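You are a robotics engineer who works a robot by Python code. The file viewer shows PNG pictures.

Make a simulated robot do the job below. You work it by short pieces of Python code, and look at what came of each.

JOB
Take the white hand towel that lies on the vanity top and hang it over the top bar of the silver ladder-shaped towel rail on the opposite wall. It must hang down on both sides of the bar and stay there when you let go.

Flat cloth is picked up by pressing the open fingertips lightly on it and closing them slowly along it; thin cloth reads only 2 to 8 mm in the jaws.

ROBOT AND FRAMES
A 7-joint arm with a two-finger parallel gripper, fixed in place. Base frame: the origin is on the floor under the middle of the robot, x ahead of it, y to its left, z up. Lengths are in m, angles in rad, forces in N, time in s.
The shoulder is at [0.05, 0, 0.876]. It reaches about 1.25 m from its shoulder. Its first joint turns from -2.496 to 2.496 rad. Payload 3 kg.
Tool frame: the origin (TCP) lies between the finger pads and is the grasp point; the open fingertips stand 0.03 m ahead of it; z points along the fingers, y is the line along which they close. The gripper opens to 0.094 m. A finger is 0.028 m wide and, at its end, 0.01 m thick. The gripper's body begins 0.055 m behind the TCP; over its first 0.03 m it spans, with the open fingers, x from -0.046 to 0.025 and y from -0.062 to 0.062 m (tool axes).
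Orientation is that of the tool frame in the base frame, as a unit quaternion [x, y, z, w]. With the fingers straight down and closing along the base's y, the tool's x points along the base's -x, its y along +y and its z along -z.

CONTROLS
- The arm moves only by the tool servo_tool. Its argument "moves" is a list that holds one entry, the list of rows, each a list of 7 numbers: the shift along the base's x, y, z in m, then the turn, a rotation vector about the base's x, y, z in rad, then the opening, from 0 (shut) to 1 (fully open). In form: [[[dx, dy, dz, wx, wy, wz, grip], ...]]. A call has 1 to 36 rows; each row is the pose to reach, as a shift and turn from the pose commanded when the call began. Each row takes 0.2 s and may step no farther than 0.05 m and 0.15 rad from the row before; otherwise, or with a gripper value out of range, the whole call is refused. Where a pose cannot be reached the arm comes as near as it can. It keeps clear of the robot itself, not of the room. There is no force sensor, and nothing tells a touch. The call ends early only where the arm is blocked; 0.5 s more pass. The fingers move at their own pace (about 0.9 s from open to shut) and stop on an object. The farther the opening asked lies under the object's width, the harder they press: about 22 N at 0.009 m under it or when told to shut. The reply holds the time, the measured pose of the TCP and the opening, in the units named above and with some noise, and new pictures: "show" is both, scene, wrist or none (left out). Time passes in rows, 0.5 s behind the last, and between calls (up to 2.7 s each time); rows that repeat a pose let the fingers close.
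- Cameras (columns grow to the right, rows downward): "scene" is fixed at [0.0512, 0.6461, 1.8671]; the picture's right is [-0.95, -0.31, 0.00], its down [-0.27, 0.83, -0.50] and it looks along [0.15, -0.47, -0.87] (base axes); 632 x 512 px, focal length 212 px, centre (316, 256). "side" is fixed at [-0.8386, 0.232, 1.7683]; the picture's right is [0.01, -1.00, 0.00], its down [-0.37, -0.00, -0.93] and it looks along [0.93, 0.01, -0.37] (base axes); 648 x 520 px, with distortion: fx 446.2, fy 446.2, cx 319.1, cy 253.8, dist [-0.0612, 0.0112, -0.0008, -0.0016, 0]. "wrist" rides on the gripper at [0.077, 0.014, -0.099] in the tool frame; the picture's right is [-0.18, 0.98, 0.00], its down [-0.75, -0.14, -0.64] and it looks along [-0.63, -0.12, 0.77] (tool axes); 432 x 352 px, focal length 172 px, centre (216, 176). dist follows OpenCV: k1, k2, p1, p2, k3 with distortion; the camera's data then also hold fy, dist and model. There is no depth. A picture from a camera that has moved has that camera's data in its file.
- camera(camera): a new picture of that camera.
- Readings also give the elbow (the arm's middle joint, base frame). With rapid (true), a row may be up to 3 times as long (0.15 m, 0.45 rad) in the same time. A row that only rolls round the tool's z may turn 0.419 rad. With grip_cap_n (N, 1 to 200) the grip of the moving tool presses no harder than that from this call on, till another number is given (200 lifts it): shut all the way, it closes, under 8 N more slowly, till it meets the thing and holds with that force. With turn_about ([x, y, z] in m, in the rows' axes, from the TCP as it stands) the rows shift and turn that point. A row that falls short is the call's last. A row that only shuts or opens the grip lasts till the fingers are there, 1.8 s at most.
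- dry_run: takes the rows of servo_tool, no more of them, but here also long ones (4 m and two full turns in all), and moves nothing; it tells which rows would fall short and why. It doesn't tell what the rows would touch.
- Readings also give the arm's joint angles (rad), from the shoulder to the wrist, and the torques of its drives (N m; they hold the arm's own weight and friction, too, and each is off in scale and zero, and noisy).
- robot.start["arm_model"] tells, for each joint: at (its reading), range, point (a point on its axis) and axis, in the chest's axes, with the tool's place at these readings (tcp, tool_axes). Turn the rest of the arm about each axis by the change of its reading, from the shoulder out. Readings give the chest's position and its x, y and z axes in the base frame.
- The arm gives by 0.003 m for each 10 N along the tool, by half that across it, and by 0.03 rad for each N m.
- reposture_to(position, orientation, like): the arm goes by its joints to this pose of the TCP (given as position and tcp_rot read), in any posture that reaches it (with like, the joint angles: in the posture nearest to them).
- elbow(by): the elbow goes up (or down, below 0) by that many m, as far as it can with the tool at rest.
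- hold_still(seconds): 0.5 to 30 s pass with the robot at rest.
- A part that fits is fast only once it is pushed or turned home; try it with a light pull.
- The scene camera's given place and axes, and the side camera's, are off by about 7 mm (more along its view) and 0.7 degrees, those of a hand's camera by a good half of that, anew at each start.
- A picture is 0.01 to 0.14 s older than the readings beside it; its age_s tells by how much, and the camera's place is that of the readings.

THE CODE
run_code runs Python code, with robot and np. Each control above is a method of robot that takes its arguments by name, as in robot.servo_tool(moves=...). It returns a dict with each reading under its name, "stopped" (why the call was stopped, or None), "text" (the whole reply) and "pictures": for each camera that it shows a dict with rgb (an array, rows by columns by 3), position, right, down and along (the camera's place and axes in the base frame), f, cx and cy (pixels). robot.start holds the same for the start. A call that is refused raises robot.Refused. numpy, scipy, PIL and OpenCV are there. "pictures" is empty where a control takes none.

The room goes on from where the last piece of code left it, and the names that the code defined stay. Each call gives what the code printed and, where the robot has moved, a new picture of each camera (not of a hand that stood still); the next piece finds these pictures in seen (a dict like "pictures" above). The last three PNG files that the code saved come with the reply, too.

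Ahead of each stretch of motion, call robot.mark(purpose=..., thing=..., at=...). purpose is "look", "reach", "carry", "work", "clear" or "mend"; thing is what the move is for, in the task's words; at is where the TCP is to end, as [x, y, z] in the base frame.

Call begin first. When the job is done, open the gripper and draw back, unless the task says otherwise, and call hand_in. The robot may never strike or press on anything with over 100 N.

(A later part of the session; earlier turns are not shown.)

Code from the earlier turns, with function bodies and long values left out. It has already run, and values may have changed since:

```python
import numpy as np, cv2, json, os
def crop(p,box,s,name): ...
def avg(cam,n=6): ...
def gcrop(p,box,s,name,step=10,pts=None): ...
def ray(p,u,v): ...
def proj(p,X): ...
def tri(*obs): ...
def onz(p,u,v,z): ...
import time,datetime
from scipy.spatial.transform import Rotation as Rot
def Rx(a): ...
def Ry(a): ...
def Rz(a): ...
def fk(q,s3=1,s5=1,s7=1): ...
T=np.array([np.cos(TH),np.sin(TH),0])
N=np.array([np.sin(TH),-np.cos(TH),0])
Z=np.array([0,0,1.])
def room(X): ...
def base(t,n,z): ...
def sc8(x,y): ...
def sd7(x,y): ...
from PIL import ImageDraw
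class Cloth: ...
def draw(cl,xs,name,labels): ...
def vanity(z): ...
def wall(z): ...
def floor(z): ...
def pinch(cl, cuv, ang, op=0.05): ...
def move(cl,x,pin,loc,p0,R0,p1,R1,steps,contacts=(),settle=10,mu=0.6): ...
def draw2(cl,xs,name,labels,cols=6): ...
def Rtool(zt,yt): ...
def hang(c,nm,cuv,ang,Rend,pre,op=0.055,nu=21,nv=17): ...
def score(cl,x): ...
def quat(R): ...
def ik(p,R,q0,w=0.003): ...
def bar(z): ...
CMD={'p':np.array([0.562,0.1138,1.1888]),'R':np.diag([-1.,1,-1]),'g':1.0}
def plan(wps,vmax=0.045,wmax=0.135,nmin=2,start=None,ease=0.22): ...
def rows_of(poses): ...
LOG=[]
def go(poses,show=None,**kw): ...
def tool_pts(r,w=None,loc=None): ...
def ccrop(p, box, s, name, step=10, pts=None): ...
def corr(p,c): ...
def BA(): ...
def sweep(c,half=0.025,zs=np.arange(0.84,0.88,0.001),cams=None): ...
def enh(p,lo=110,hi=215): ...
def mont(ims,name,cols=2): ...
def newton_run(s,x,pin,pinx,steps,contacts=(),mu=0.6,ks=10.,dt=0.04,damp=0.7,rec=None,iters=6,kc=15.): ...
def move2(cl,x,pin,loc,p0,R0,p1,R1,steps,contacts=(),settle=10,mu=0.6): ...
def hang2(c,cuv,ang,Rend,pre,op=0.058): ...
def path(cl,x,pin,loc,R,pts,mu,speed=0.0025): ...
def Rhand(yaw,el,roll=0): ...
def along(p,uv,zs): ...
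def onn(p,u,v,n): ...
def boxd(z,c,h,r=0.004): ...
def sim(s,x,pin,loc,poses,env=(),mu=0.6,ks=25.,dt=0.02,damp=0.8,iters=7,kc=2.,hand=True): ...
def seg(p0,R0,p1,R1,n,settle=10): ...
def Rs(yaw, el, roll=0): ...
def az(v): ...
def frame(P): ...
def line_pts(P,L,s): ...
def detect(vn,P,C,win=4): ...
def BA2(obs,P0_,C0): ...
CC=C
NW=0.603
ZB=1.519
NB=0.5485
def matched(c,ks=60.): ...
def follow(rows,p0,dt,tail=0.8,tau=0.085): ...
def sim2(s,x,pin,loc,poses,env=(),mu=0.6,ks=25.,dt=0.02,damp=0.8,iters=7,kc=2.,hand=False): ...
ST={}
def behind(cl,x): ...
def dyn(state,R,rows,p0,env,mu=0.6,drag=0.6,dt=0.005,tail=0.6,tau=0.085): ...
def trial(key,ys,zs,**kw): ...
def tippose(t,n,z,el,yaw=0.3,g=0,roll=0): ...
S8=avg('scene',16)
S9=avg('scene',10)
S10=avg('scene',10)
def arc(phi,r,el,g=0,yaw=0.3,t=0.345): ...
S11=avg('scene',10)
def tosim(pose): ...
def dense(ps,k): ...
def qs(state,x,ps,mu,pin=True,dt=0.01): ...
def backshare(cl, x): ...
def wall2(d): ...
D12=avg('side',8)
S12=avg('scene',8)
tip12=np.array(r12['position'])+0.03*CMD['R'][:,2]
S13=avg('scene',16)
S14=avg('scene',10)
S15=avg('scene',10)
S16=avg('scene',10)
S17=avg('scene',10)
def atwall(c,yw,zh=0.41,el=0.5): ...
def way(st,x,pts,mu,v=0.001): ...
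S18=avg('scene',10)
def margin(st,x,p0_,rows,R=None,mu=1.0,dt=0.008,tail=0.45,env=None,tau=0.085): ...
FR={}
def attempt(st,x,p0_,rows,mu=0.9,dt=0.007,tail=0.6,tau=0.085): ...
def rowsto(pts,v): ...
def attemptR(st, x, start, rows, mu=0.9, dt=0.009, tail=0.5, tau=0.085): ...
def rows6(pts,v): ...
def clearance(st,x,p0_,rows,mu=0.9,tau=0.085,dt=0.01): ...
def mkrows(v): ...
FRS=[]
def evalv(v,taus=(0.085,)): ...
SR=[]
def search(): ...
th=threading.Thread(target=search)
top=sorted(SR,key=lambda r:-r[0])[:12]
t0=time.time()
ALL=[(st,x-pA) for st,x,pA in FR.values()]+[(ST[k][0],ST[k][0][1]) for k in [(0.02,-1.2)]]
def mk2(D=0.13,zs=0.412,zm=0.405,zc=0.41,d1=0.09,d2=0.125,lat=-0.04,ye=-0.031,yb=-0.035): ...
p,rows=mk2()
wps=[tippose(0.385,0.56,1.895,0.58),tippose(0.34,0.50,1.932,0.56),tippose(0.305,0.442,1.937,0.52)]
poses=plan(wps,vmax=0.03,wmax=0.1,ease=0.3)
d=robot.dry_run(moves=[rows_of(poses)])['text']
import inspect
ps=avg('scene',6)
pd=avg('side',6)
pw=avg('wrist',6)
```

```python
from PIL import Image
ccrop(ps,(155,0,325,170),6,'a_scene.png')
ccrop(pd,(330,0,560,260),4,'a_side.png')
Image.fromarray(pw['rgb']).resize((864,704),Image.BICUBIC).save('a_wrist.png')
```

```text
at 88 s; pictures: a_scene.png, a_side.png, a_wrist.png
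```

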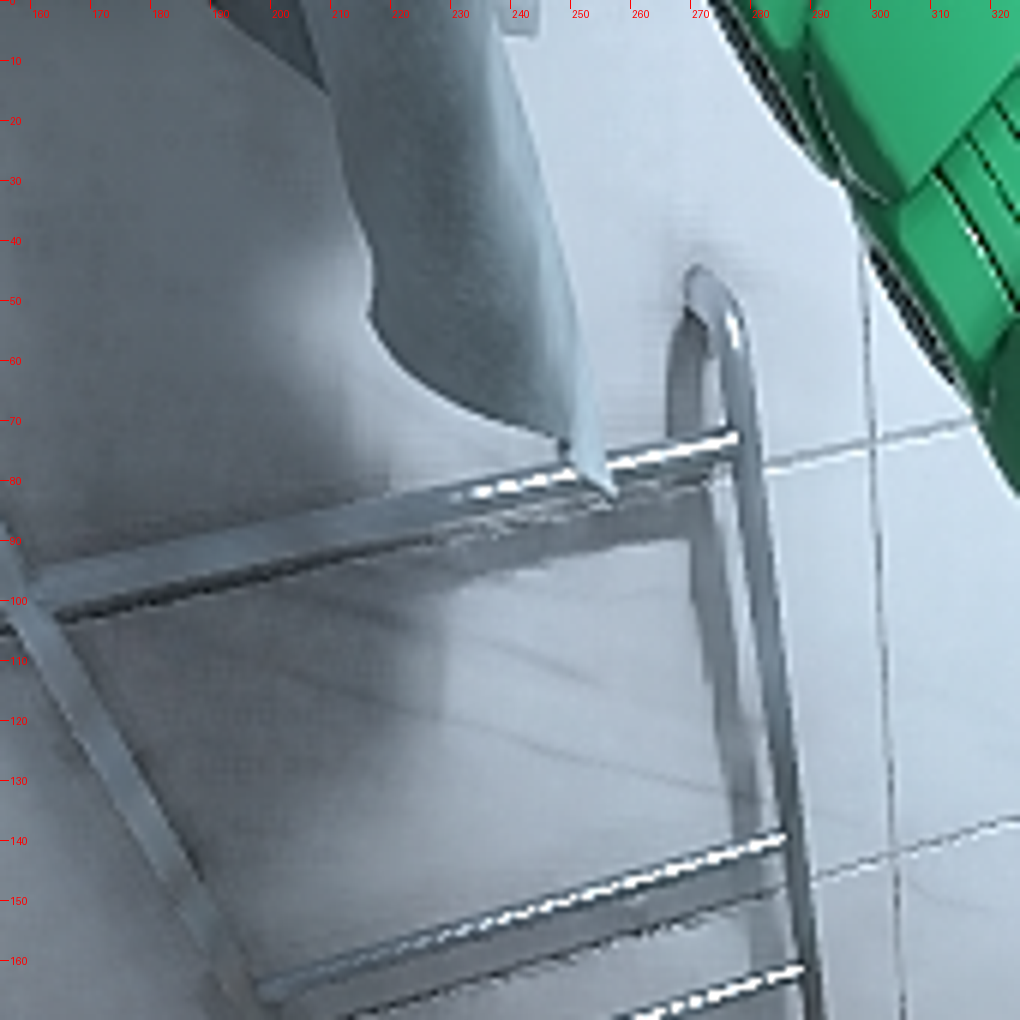

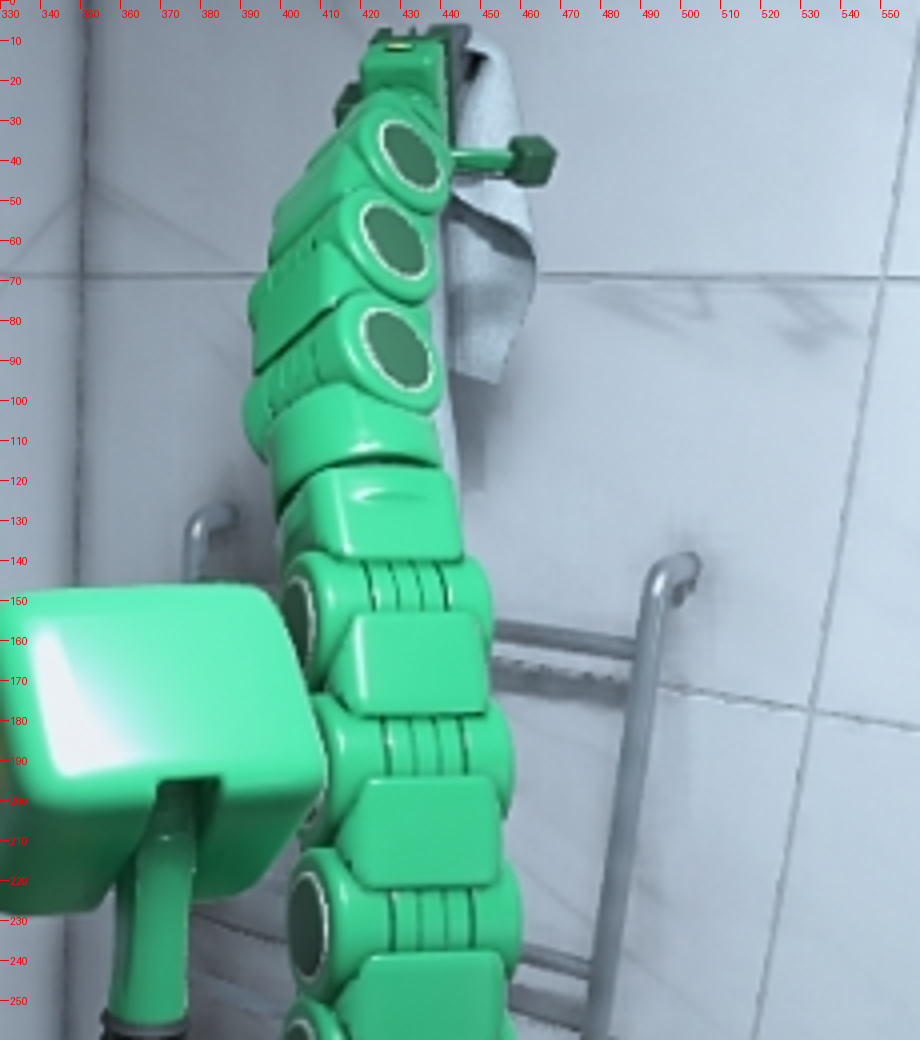

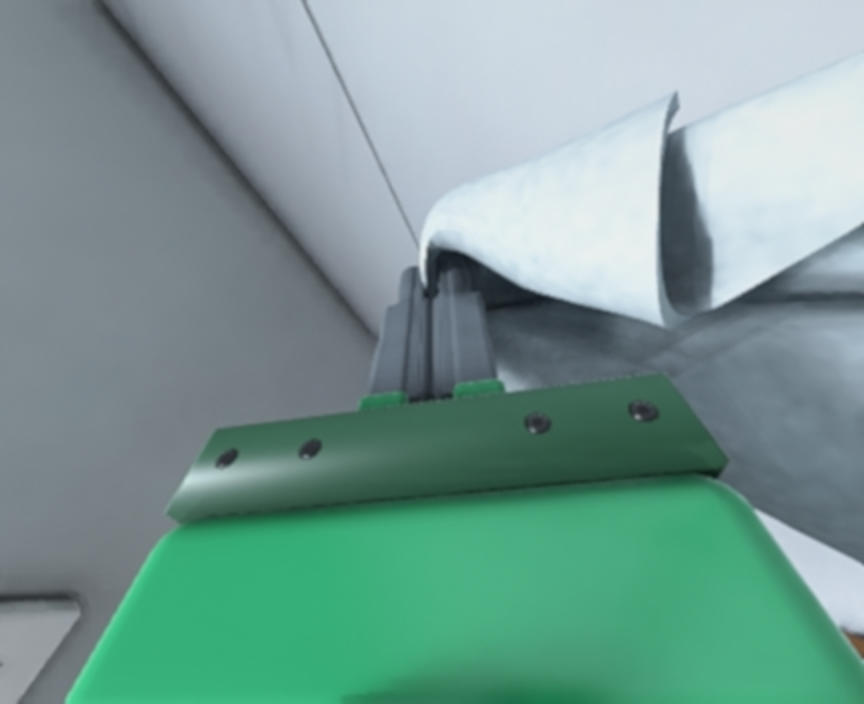

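```python
W=[(0.325,0.507,1.929,0.54),(0.345,0.572,1.934,0.56),(0.353,0.568,1.844,0.36),(0.353,0.568,1.719,0.12),(0.353,0.574,1.705,0.08)]
poses=[tippose(*w) for w in W]
r=robot.dry_run(moves=[rows_of(poses)])
print(r['text'])
print(np.round(np.array(rows_of(poses)),3))
print(room(CMD['p']+0.03*CMD['R'][:,2]))
```

```text
every row is in reach
[[ 0.061 -0.032 -0.009 -0.009 -0.018 -0.     0.   ]
 [ 0.121 -0.063 -0.004 -0.018 -0.035 -0.     0.   ]
 [ 0.122 -0.054 -0.089  0.074  0.142 -0.     0.   ]
 [ 0.12  -0.053 -0.207  0.185  0.355 -0.     0.   ]
 [ 0.124 -0.057 -0.219  0.203  0.39  -0.     0.   ]]
[0.305 0.442 1.937]
at 88 s; pictures: scene, wrist, side
```

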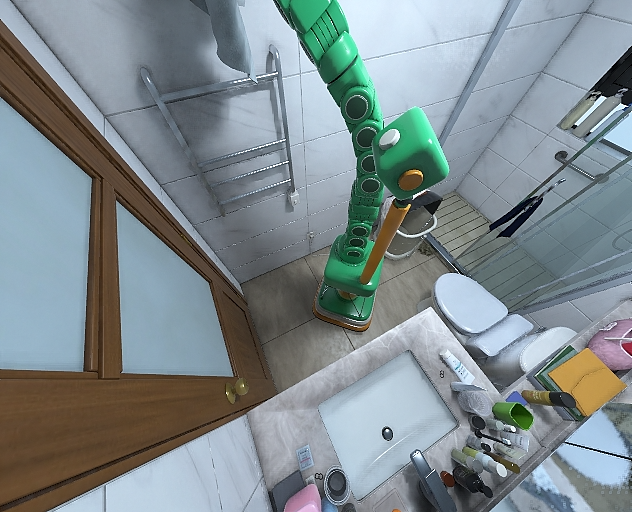

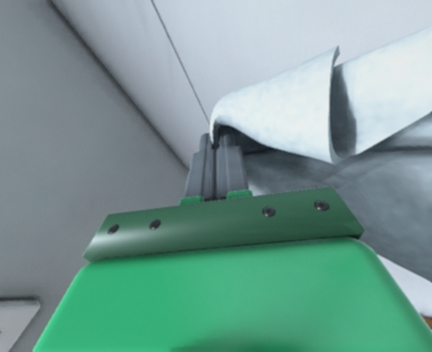

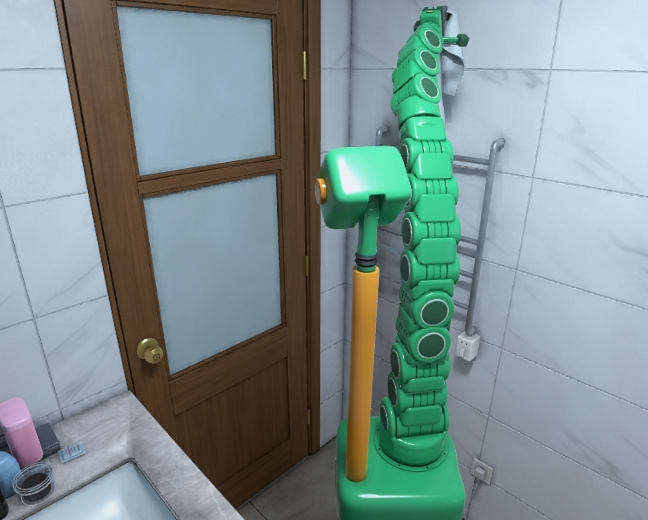

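```python
robot.mark(purpose="carry",thing="white hand towel",at=[float(x) for x in poses[-1][0]])
r23=go(poses,rapid=True)
ps=avg('scene',6); pd=avg('side',6); pw=avg('wrist',6)
ccrop(ps,(155,0,325,170),6,'a_scene.png')
ccrop(pd,(330,0,560,260),4,'a_side.png')
Image.fromarray(pw['rgb']).resize((864,704),Image.BICUBIC).save('a_wrist.png')
```

```text
stopped None t 92.8 room [0.343  0.5435 1.7024] err [-0.0012 -0.0019 -0.0002] rot err [ 0.0001 -0.0045 -0.0049] w 0.0044
  q [-0.117, -0.009, 0.054, 0.284, -1.168, 0.215, -0.675] tau [-1.78, -16.5, -5.11, -4.3, -1.25, -0.96, 0.14] elbow [0.1057 0.1332 1.5714]
at 95 s; pictures: scene, wrist, side, a_scene.png, a_side.png, a_wrist.png
```

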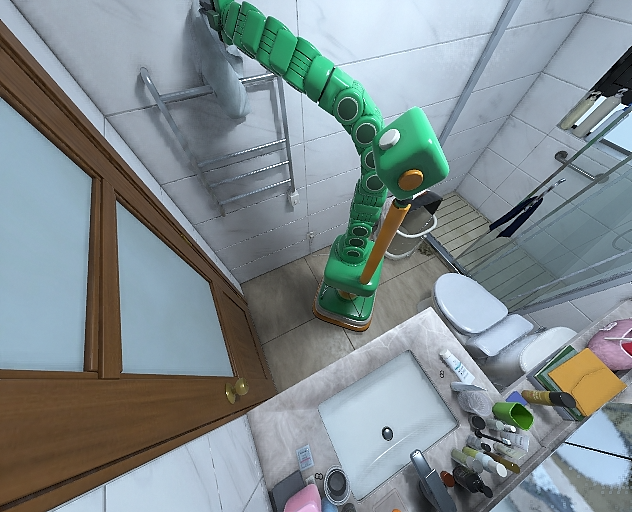

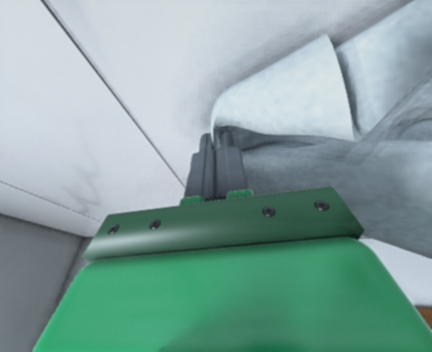

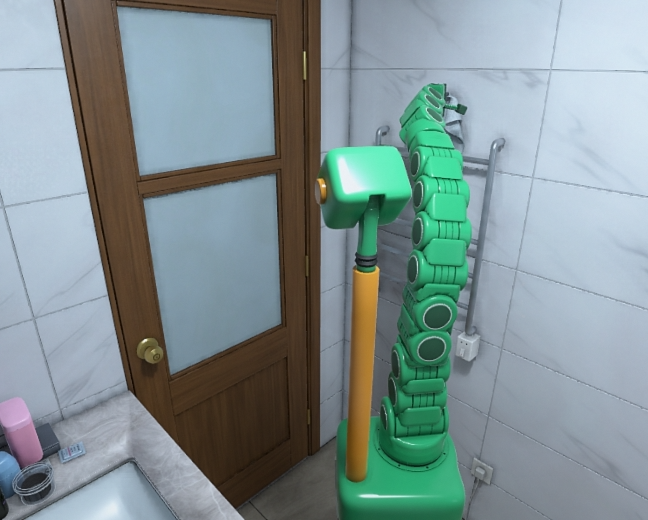

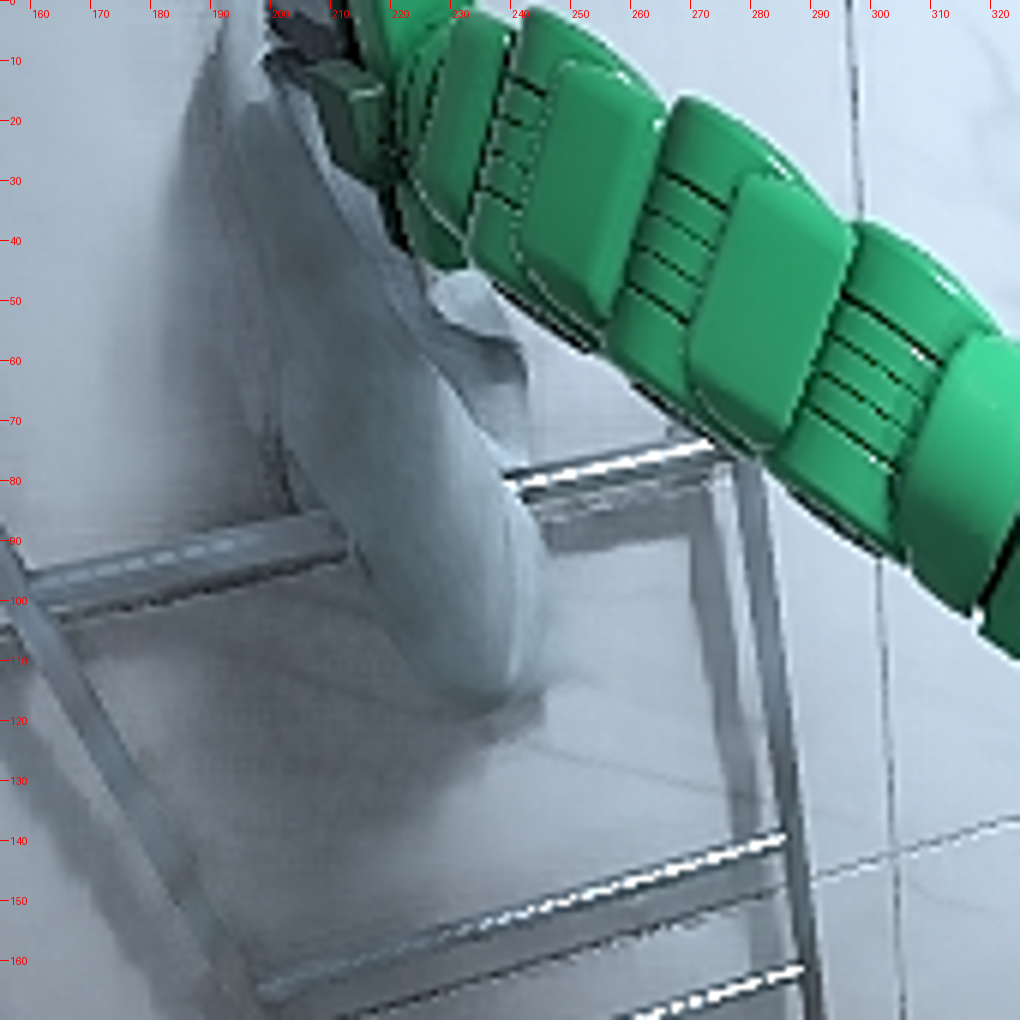

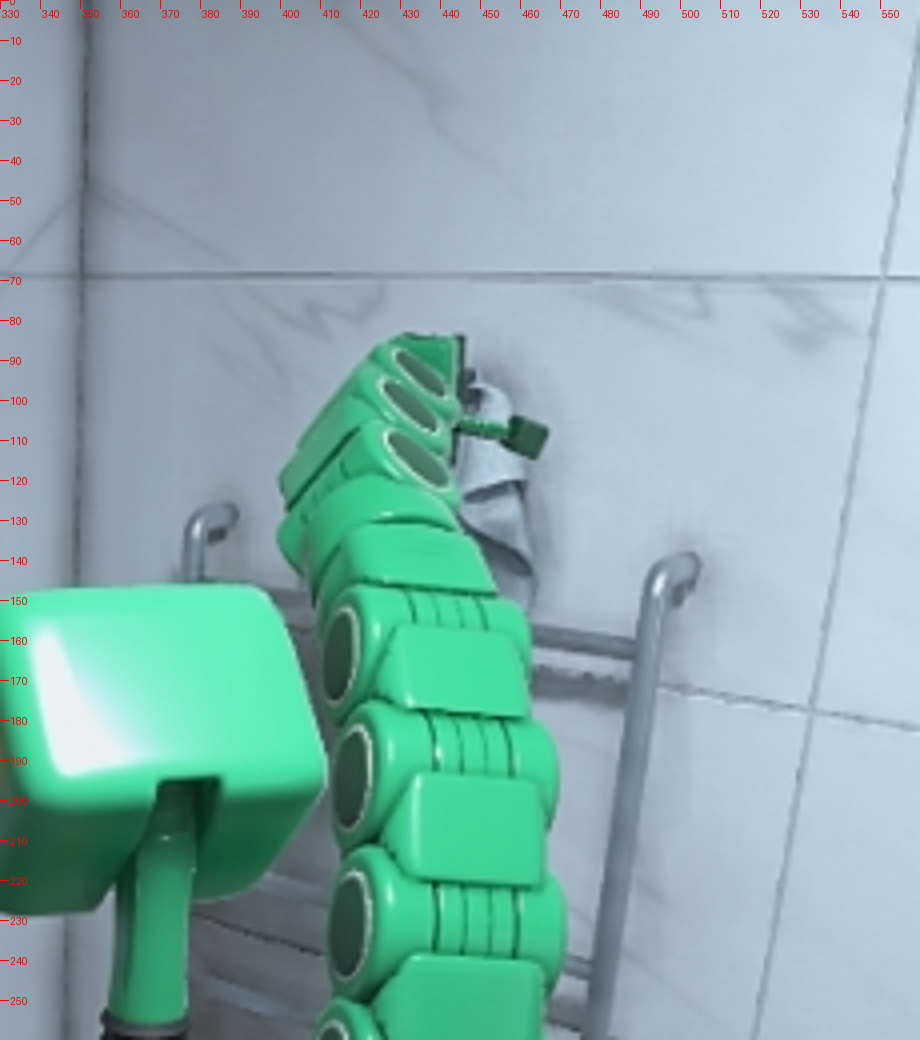

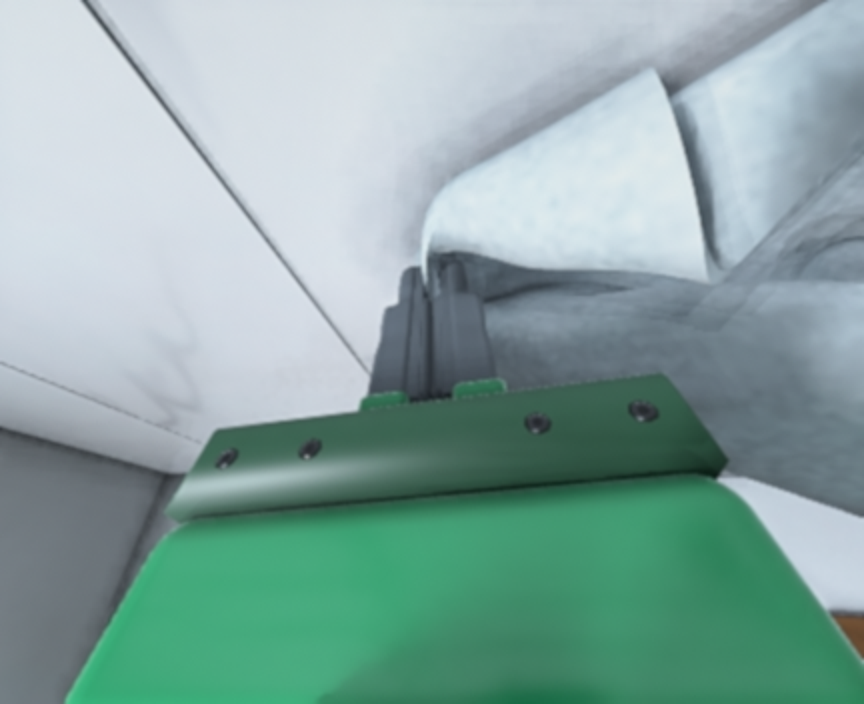

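```python
ps=avg('scene',14)
ccrop(enh(ps,60,200),(180,40,280,140),10,'a_scene.png')
ccrop(ps,(180,40,280,140),10,'a_scene2.png')
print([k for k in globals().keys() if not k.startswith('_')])
```

```text
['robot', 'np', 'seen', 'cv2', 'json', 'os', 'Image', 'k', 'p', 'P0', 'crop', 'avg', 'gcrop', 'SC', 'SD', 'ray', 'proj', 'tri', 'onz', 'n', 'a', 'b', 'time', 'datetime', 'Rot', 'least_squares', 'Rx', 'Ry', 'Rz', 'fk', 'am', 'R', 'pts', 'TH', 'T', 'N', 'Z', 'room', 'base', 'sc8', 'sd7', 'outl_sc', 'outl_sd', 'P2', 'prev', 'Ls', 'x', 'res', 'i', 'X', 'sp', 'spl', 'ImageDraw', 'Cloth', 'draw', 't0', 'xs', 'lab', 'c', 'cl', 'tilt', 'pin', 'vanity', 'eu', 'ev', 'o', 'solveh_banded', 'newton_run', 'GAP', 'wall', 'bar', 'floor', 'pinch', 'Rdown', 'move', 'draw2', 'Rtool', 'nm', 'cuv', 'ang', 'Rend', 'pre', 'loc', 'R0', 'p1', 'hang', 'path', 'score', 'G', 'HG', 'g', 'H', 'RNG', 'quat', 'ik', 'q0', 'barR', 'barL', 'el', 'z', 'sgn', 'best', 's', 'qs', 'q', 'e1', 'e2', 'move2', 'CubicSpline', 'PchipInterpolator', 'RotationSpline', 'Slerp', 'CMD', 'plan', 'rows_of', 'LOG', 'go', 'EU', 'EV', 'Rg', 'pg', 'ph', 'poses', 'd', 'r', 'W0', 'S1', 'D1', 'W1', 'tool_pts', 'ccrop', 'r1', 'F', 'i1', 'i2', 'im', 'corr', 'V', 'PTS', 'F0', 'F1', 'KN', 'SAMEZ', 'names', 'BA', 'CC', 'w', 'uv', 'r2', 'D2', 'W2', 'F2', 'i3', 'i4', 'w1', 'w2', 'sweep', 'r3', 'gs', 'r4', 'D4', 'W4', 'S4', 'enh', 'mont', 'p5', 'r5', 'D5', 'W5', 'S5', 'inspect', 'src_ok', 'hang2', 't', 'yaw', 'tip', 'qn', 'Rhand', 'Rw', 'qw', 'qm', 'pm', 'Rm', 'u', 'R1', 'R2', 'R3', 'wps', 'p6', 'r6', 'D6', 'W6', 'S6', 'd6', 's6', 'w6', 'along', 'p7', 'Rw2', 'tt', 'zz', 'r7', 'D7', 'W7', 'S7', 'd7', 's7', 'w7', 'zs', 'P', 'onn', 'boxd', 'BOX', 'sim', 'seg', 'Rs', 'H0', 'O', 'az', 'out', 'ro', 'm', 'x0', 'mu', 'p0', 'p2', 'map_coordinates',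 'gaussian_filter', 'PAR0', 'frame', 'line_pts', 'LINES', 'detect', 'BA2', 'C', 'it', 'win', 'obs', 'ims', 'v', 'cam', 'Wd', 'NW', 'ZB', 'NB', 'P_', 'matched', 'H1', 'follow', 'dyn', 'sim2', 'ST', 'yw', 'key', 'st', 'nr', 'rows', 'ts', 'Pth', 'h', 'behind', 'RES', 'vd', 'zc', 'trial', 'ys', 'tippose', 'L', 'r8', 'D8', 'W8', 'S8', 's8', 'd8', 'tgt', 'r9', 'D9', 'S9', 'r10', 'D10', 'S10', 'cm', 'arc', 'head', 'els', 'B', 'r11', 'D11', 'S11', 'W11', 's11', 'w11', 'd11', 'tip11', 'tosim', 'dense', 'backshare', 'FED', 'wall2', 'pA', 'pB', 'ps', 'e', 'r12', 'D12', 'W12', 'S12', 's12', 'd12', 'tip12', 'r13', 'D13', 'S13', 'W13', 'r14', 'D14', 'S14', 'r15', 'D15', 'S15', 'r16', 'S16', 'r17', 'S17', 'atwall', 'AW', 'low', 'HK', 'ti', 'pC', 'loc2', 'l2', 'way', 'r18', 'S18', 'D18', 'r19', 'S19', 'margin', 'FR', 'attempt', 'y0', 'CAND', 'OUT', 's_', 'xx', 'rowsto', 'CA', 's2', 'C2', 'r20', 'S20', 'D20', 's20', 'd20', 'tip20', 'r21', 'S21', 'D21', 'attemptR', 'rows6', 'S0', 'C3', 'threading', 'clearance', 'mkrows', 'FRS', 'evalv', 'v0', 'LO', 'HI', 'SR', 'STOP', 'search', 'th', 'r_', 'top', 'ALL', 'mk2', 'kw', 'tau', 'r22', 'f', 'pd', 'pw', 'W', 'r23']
at 95 s; pictures: a_scene.png, a_scene2.png
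```

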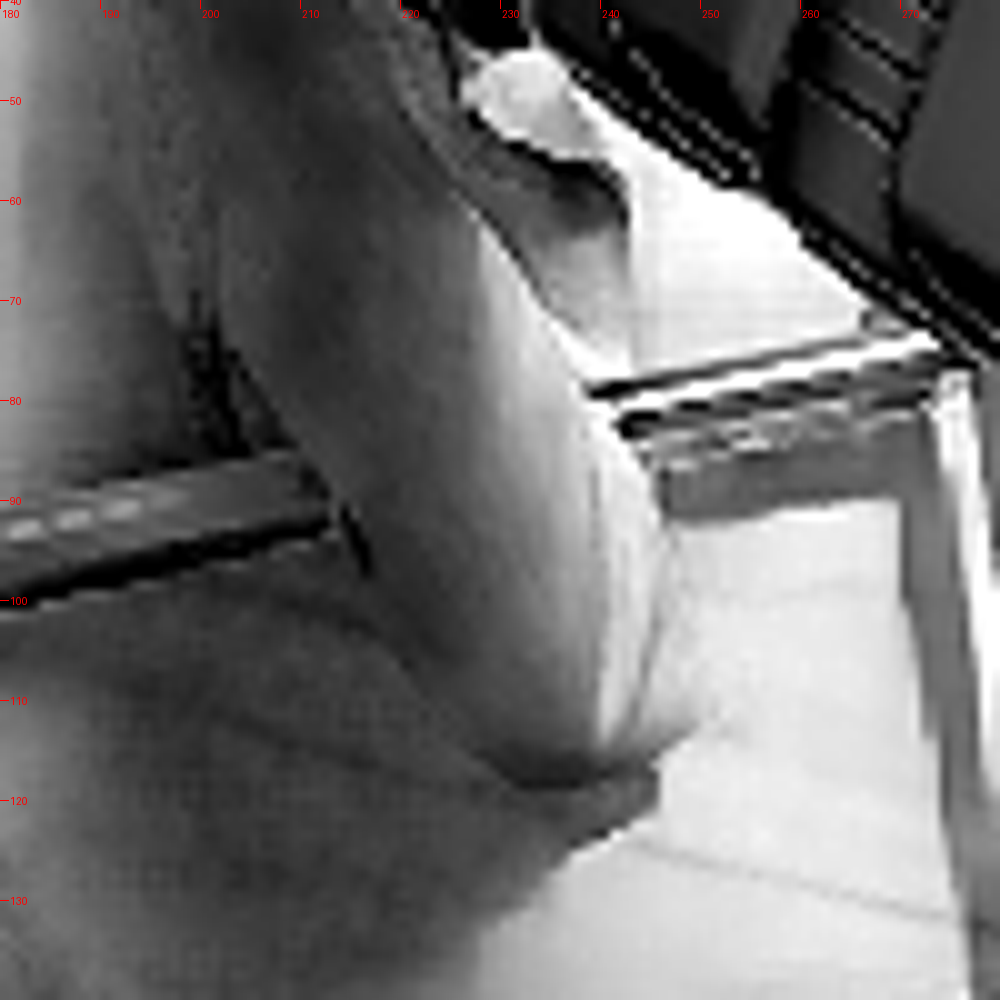

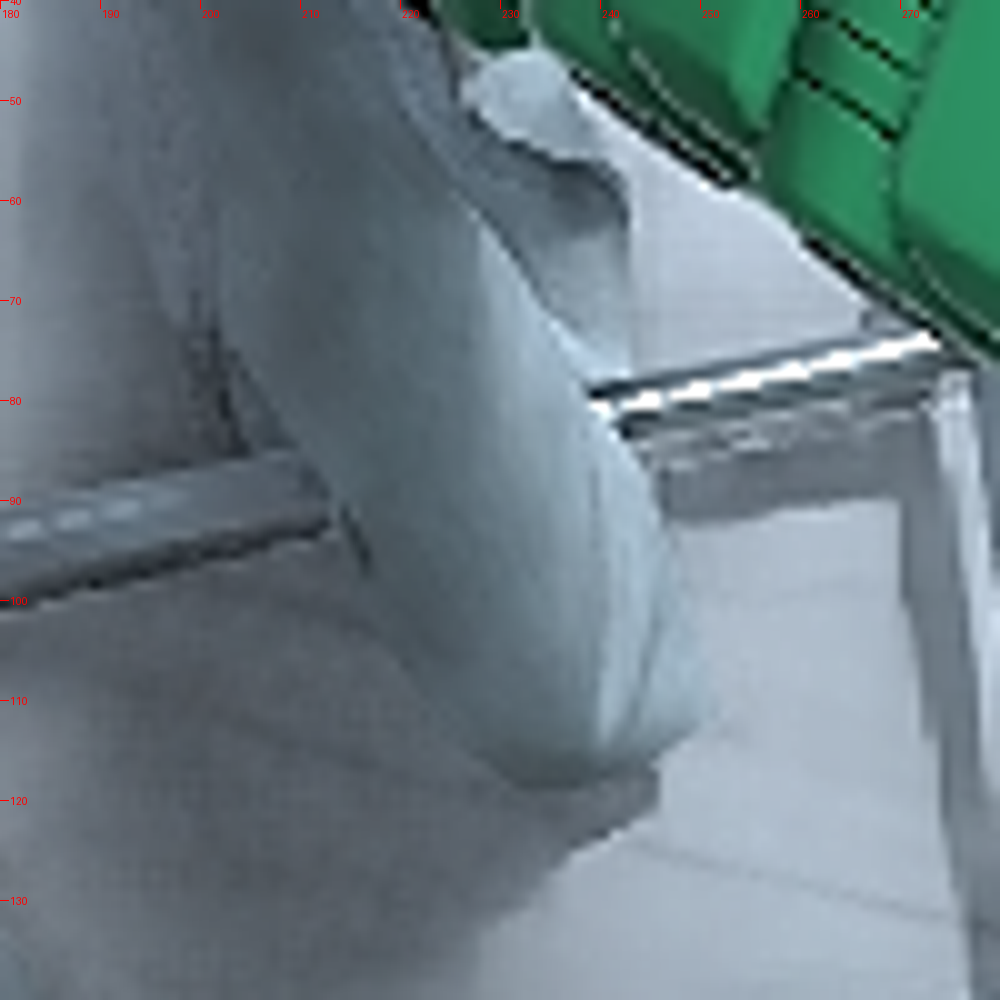

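```python
S23=ps
def strip(pl,box,s,name):
    ims=[ccrop(p,box,s,None,20) for p in pl]
    w,h=ims[0].size;cols=min(3,len(ims));rows=(len(ims)+cols-1)//cols
    M=Image.new('RGB',(w*cols,h*rows))
    for i,im in enumerate(ims): M.paste(im,((i%cols)*w,(i//cols)*h))
    M.save(name)
strip([S8,S9,S10,S11,S12,S23],(170,0,290,170),4,'cmp.png')
strip([S13,S14,S15,S16,S17,S18],(170,0,290,170),4,'cmp2.png')
for i,r in enumerate(LOG):
    Rm=Rot.from_quat(r['tcp_rot']).as_matrix();print(i,r['time_s'],room(np.array(r['position'])+0.03*Rm[:,2]),round(float(np.arcsin(Rm[2,2])),2))
```

```text
0 5.3 [ 0.64   -0.4678  0.969 ] -1.57
1 6.8 [ 0.6343 -0.4572  0.8714] -1.57
2 8.5 [ 0.6329 -0.4603  0.8564] -1.57
3 13.5 [ 0.6334 -0.4592  0.8562] -1.57
4 15.2 [ 0.6093 -0.4669  0.9439] -1.57
5 20.9 [ 0.5973 -0.3991  1.328 ] -0.79
6 30.2 [0.3905 0.4238 1.9613] 0.62
7 35.9 [0.3427 0.5755 1.7193] 0.17
8 37.8 [0.3432 0.5809 1.8193] 0.34
9 41.8 [0.3418 0.5811 1.674 ] 0.06
10 47.0 [0.3506 0.4704 1.4008] -0.85
11 59.6 [0.3733 0.422  1.9616] 0.6
12 63.5 [0.3418 0.5778 1.7951] 0.29
13 65.3 [0.342  0.5817 1.8447] 0.4
14 67.3 [0.342  0.5821 1.8705] 0.46
15 68.6 [0.3656 0.5843 1.8803] 0.49
16 71.9 [0.3818 0.5853 1.8387] 0.42
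17 74.2 [0.3819 0.5874 1.7093] 0.14
18 76.2 [0.3826 0.5852 1.8117] 0.33
19 78.6 [0.3849 0.5835 1.896 ] 0.67
20 81.1 [0.4217 0.5809 1.8028] 0.56
21 84.5 [0.3053 0.4415 1.9354] 0.52
22 92.8 [0.3517 0.5721 1.7049] 0.08
at 95 s; pictures: cmp.png, cmp2.png
```

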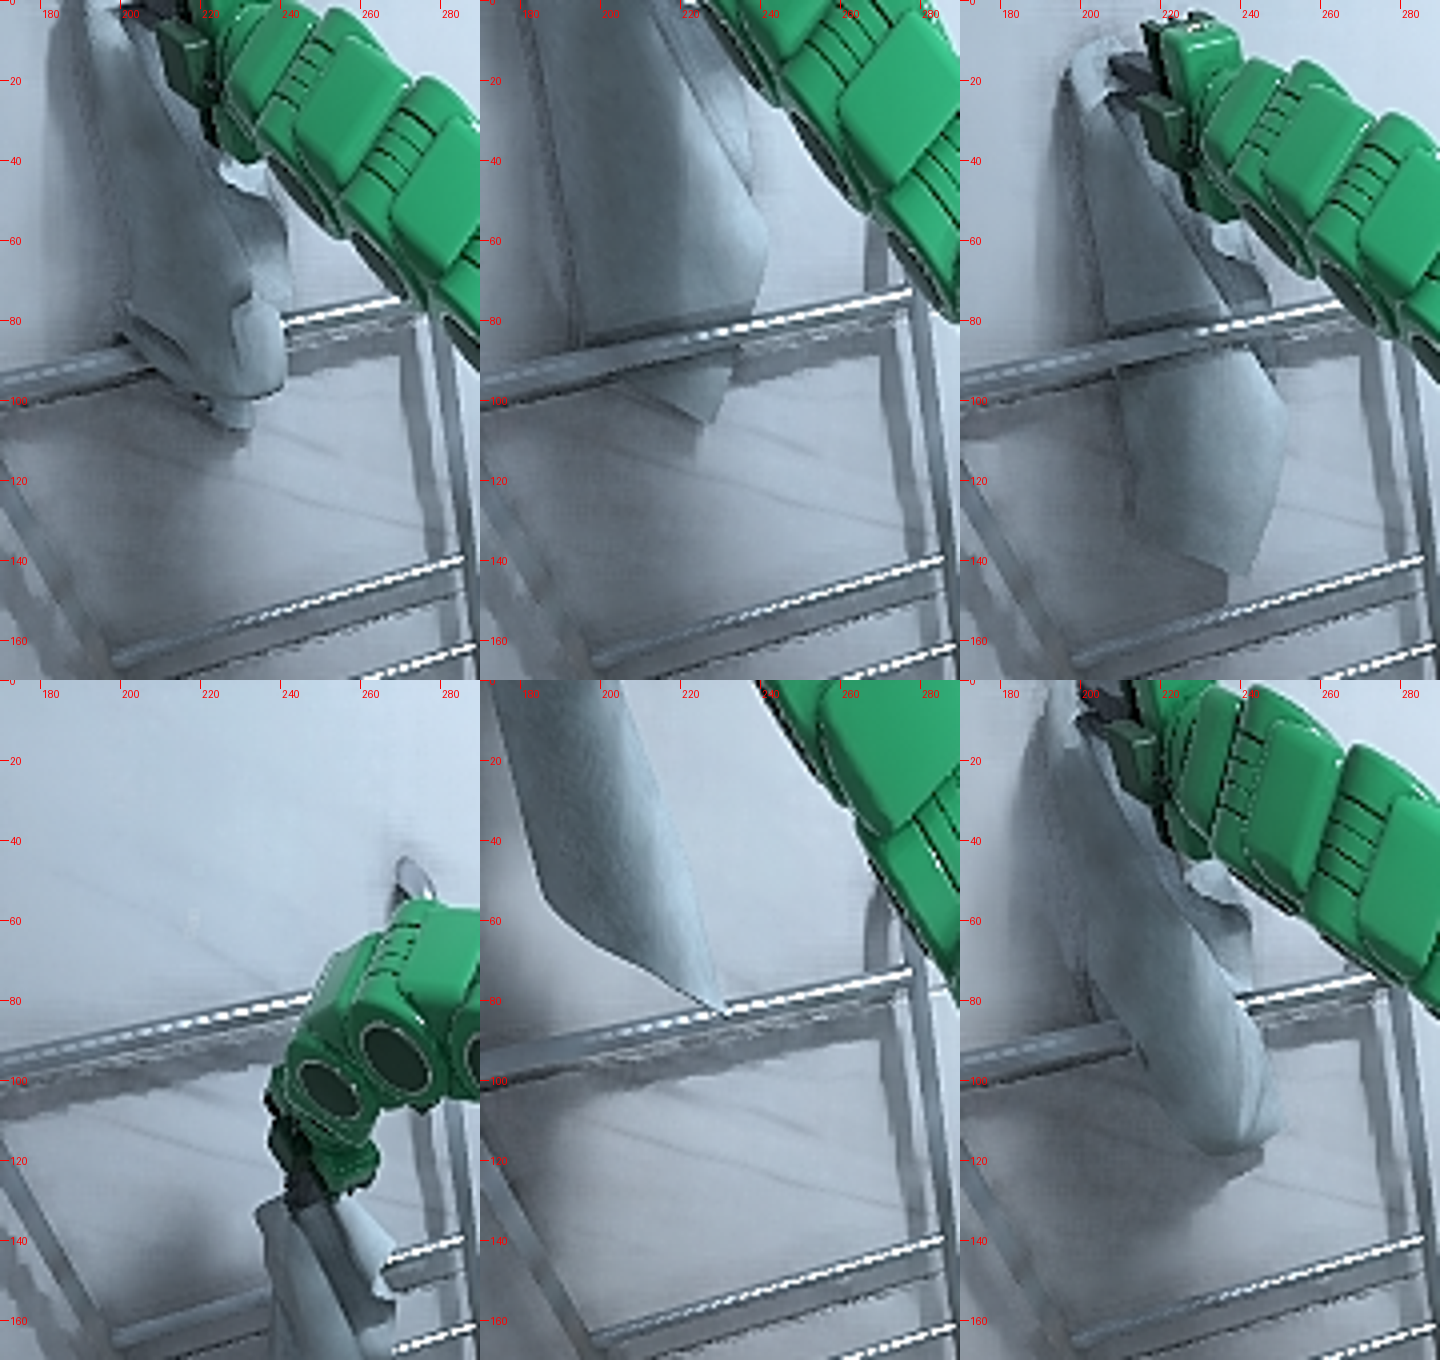

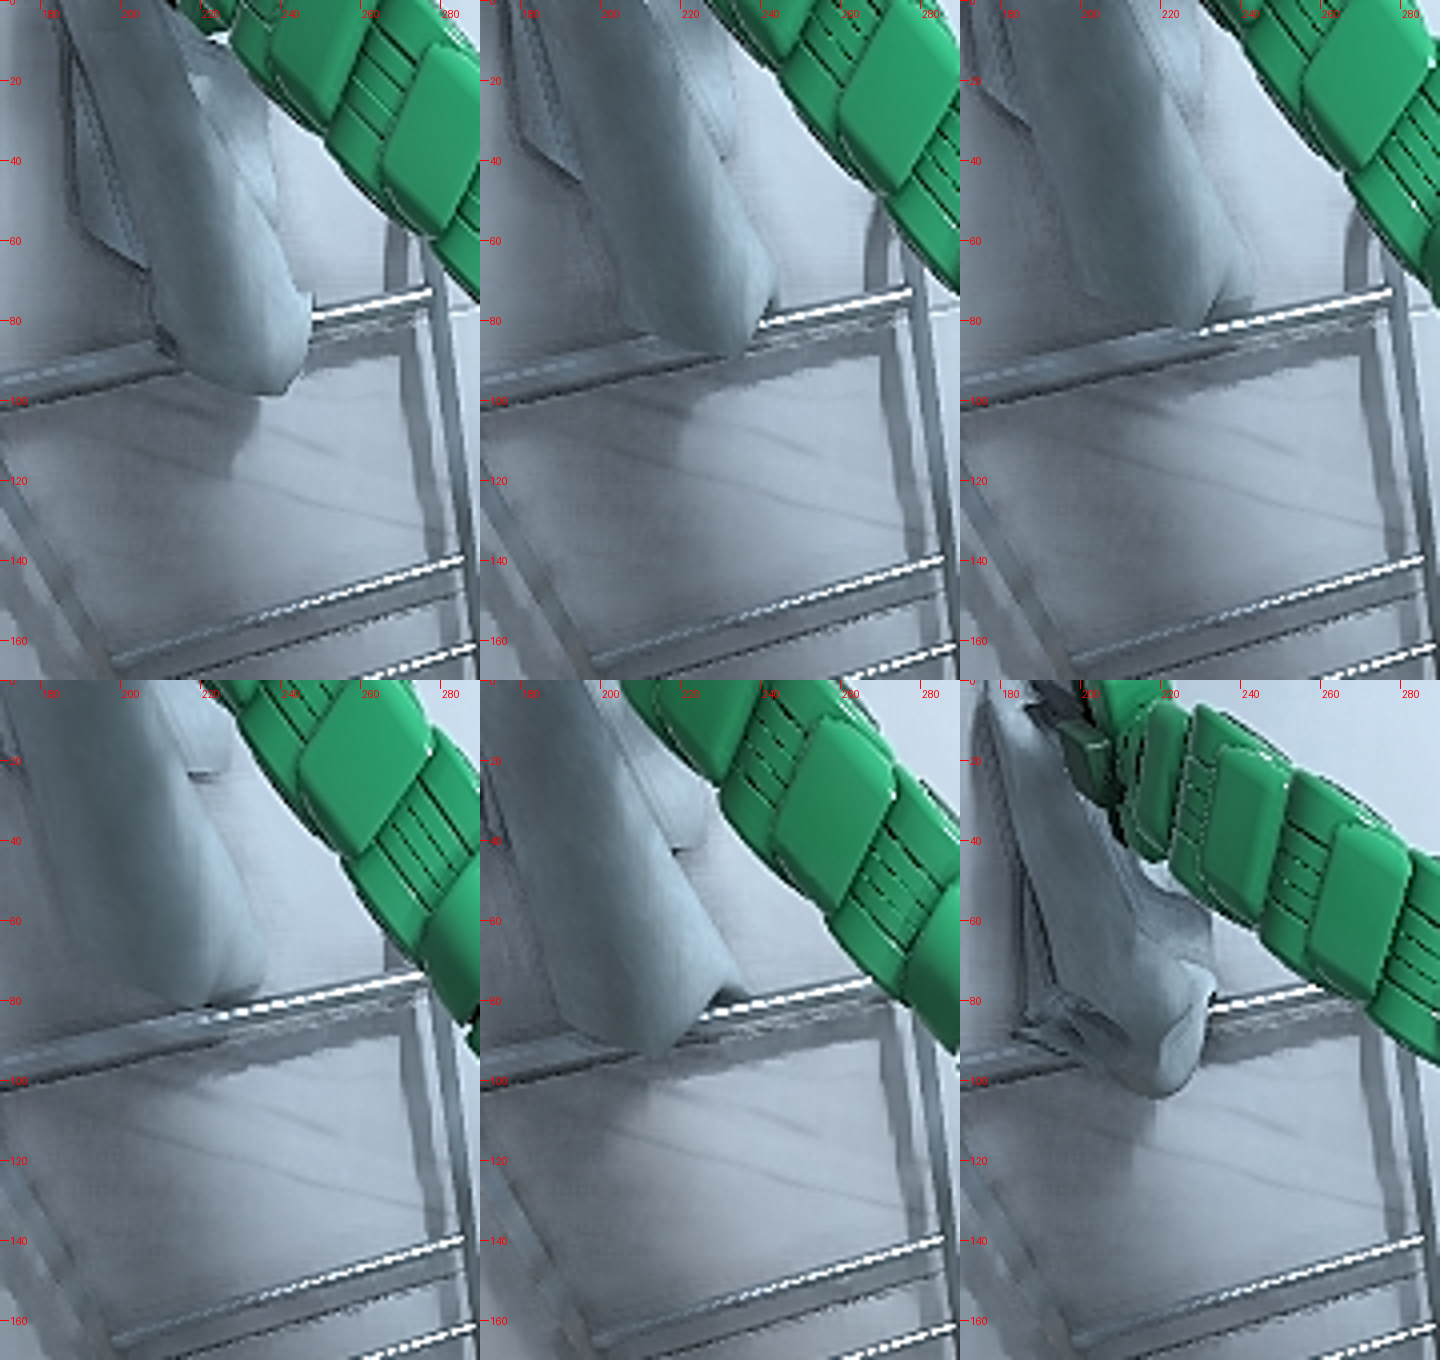

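```python
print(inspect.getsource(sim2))
print(type(FRS),len(FRS)); print(type(ST),len(ST), list(ST.keys()) if isinstance(ST,dict) else None)
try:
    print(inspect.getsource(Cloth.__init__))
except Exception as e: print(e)
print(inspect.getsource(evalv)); print(os.cpu_count())
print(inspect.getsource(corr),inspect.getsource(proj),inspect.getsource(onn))
```

```text
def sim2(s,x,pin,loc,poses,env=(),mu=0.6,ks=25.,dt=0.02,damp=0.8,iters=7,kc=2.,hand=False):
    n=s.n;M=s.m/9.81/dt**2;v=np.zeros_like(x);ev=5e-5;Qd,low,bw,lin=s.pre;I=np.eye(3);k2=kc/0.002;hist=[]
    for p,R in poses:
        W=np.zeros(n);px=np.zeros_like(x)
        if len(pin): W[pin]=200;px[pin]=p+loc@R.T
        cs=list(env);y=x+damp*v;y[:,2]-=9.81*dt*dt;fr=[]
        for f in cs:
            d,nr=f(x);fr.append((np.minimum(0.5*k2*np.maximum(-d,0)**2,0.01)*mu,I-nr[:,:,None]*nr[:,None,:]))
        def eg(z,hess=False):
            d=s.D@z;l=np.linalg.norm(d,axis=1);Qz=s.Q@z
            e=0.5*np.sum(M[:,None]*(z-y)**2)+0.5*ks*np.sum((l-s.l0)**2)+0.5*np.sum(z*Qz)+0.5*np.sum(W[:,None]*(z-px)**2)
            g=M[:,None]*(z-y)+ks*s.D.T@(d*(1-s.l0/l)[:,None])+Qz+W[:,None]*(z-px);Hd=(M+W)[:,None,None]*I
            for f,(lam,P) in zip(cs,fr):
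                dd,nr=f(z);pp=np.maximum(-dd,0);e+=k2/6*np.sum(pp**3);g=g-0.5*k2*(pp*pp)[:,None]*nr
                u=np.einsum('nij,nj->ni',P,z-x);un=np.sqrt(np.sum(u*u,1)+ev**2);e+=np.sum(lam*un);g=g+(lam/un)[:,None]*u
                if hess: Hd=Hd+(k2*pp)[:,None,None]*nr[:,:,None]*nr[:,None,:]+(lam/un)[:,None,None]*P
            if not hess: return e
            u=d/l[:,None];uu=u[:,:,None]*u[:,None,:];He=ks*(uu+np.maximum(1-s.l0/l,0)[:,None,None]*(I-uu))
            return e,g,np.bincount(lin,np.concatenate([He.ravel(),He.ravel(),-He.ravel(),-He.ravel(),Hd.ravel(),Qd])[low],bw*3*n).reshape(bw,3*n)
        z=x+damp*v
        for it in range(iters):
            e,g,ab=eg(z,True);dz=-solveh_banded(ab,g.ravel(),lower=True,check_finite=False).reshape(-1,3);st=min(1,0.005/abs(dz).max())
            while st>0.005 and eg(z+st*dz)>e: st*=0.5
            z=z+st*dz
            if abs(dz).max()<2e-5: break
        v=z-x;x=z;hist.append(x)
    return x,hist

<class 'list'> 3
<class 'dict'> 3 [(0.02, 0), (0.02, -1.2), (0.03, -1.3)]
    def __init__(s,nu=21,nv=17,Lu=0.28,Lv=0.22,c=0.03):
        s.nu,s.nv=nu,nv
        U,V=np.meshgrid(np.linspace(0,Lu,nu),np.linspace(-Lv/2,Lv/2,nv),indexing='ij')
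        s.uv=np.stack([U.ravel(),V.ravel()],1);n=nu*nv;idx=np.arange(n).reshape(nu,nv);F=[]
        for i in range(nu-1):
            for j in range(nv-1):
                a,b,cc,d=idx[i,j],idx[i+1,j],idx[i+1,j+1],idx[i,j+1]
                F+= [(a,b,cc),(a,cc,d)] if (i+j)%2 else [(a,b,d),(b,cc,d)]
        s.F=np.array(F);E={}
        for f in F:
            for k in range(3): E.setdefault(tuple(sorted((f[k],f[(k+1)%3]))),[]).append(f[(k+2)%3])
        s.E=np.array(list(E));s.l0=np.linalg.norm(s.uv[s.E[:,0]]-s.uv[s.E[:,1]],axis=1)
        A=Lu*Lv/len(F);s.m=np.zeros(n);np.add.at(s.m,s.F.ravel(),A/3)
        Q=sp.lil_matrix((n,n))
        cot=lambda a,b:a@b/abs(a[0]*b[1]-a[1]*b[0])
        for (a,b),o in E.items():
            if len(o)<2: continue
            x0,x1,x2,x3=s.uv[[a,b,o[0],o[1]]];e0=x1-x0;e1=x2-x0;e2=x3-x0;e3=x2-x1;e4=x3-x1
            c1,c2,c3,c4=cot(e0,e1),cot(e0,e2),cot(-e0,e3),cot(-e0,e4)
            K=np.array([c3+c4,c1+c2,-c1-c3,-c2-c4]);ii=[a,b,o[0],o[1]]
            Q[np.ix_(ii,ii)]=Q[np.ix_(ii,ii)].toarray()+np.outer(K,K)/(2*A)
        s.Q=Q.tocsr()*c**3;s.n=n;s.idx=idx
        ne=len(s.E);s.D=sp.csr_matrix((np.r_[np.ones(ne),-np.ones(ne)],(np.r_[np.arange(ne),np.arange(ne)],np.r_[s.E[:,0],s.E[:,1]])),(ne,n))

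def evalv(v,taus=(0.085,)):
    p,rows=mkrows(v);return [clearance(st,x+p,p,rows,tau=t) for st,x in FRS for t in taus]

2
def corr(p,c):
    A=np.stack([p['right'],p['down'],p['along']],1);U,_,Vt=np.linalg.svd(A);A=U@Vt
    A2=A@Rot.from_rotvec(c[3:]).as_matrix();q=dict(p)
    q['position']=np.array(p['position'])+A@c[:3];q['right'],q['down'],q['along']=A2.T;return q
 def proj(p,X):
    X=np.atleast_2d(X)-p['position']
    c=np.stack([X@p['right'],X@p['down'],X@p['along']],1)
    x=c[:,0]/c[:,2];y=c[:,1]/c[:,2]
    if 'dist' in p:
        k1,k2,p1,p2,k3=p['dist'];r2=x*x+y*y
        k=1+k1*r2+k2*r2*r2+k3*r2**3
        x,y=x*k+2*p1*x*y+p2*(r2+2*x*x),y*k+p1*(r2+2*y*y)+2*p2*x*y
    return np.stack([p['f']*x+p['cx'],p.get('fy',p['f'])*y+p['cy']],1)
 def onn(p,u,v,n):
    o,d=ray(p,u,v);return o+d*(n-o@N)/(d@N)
at 95 s; pictures: none, as the robot has not moved
```

```python
Mx=np.stack([-T,N,Z]);OFF=np.array([-0.345,NW,ZB])
def s2b(x): return (x+OFF)@Mx
def render(p,ci,cl,x,box,s,bg=True,barline=True):
    q=corr(p,CC[ci]);Xb=s2b(x);uv=proj(q,Xb);x0,y0,x1,y1=box
    im=ccrop(p,box,s,None,20) if bg else Image.new('RGB',((x1-x0)*s,(y1-y0)*s),'white');d=ImageDraw.Draw(im)
    items=[]
    for f in cl.F:
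        c=Xb[f].mean(0);nr=np.cross(Xb[f[1]]-Xb[f[0]],Xb[f[2]]-Xb[f[0]]);nr/=np.linalg.norm(nr)+1e-12
        v=c-q['position'];dist=np.linalg.norm(v);side=nr@v>0
        if side: nr=-nr
        sh=0.45+0.55*max(0,nr@(-0.6*N-0.5*T+0.62*Z))
        u=cl.uv[f].mean(0)
        col=np.array([120+135*u[0]/0.44,120+135*(u[1]+0.14)/0.28,255 if side else 120])*sh
        items.append((dist,'p',[(float((a-x0)*s),float((b-y0)*s)) for a,b in uv[f]],tuple(int(k) for k in col)))
    for e,col in ((cl.idx[-1],'red'),(cl.idx[0],'blue'),(cl.idx[:,0],'black'),(cl.idx[:,-1],'lime')):
        for a,b in zip(e[:-1],e[1:]):
            items.append((np.linalg.norm(Xb[[a,b]].mean(0)-q['position'])-0.006,'l',[(float((k-x0)*s),float((l-y0)*s)) for k,l in uv[[a,b]]],col))
    if barline:
        tt=np.linspace(0.157,0.596,45);Bp=np.array([base(t,NB,ZB) for t in tt]);ub=proj(q,Bp)
        for i in range(44): items.append((np.linalg.norm(Bp[i]-q['position']),'b',[(float((k-x0)*s),float((l-y0)*s)) for k,l in ub[i:i+2]],'gray'))
    for dist,k,P_,col in sorted(items,key=lambda a:-a[0]):
        if k=='p': d.polygon(P_,fill=col)
        elif k=='l': d.line(P_,fill=col,width=2)
        else: d.line(P_,fill=col,width=4*s)
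    return im
def sheet(ims,cols,name):
    w=max(i.size[0] for i in ims);h=max(i.size[1] for i in ims);rows=(len(ims)+cols-1)//cols
    M=Image.new('RGB',(w*cols,h*rows),'white')
    for i,im in enumerate(ims): M.paste(im,((i%cols)*w,(i//cols)*h))
    M.save(name)
print(tip12)
p12=np.array([-(0.3733-0.345),0.422-NW,1.9616-ZB])
ims=[ccrop(S12,(150,0,270,120),4,None,20)]+[render(S12,0,st[0],x+p12,(150,0,270,120),4,False) for st,x in FRS]
ims+=[ccrop(D12,(370,0,490,160),3,None,20)]+[render(D12,1,st[0],x+p12,(370,0,490,160),3,False) for st,x in FRS]
sheet(ims,4,'m.png')
for st,x in FRS:
    cl=st[0];print(cl.nu,cl.nv,cl.uv[st[2]].mean(0),[np.round(x[i],3) for i in (cl.idx[0,0],cl.idx[0,-1],cl.idx[-1,0],cl.idx[-1,-1])])
```

```text
[ 0.5625 -0.0315  1.9616]
29 19 [ 0.105  -0.0933] [array([-0.029,  0.058, -0.076]), array([ 0.016,  0.046, -0.224]), array([ 0.007,  0.059, -0.298]), array([ 0.055, -0.002, -0.376])]
29 19 [ 0.105  -0.0933] [array([-0.053,  0.039, -0.075]), array([-0.003,  0.051, -0.224]), array([-0.018,  0.055, -0.299]), array([ 0.051,  0.019, -0.376])]
29 19 [ 0.105  -0.0933] [array([-0.006,  0.072, -0.071]), array([ 0.005, -0.007, -0.228]), array([-0.026,  0.071, -0.295]), array([ 0.016,  0.019, -0.38 ])]
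at 95 s; pictures: m.png
```

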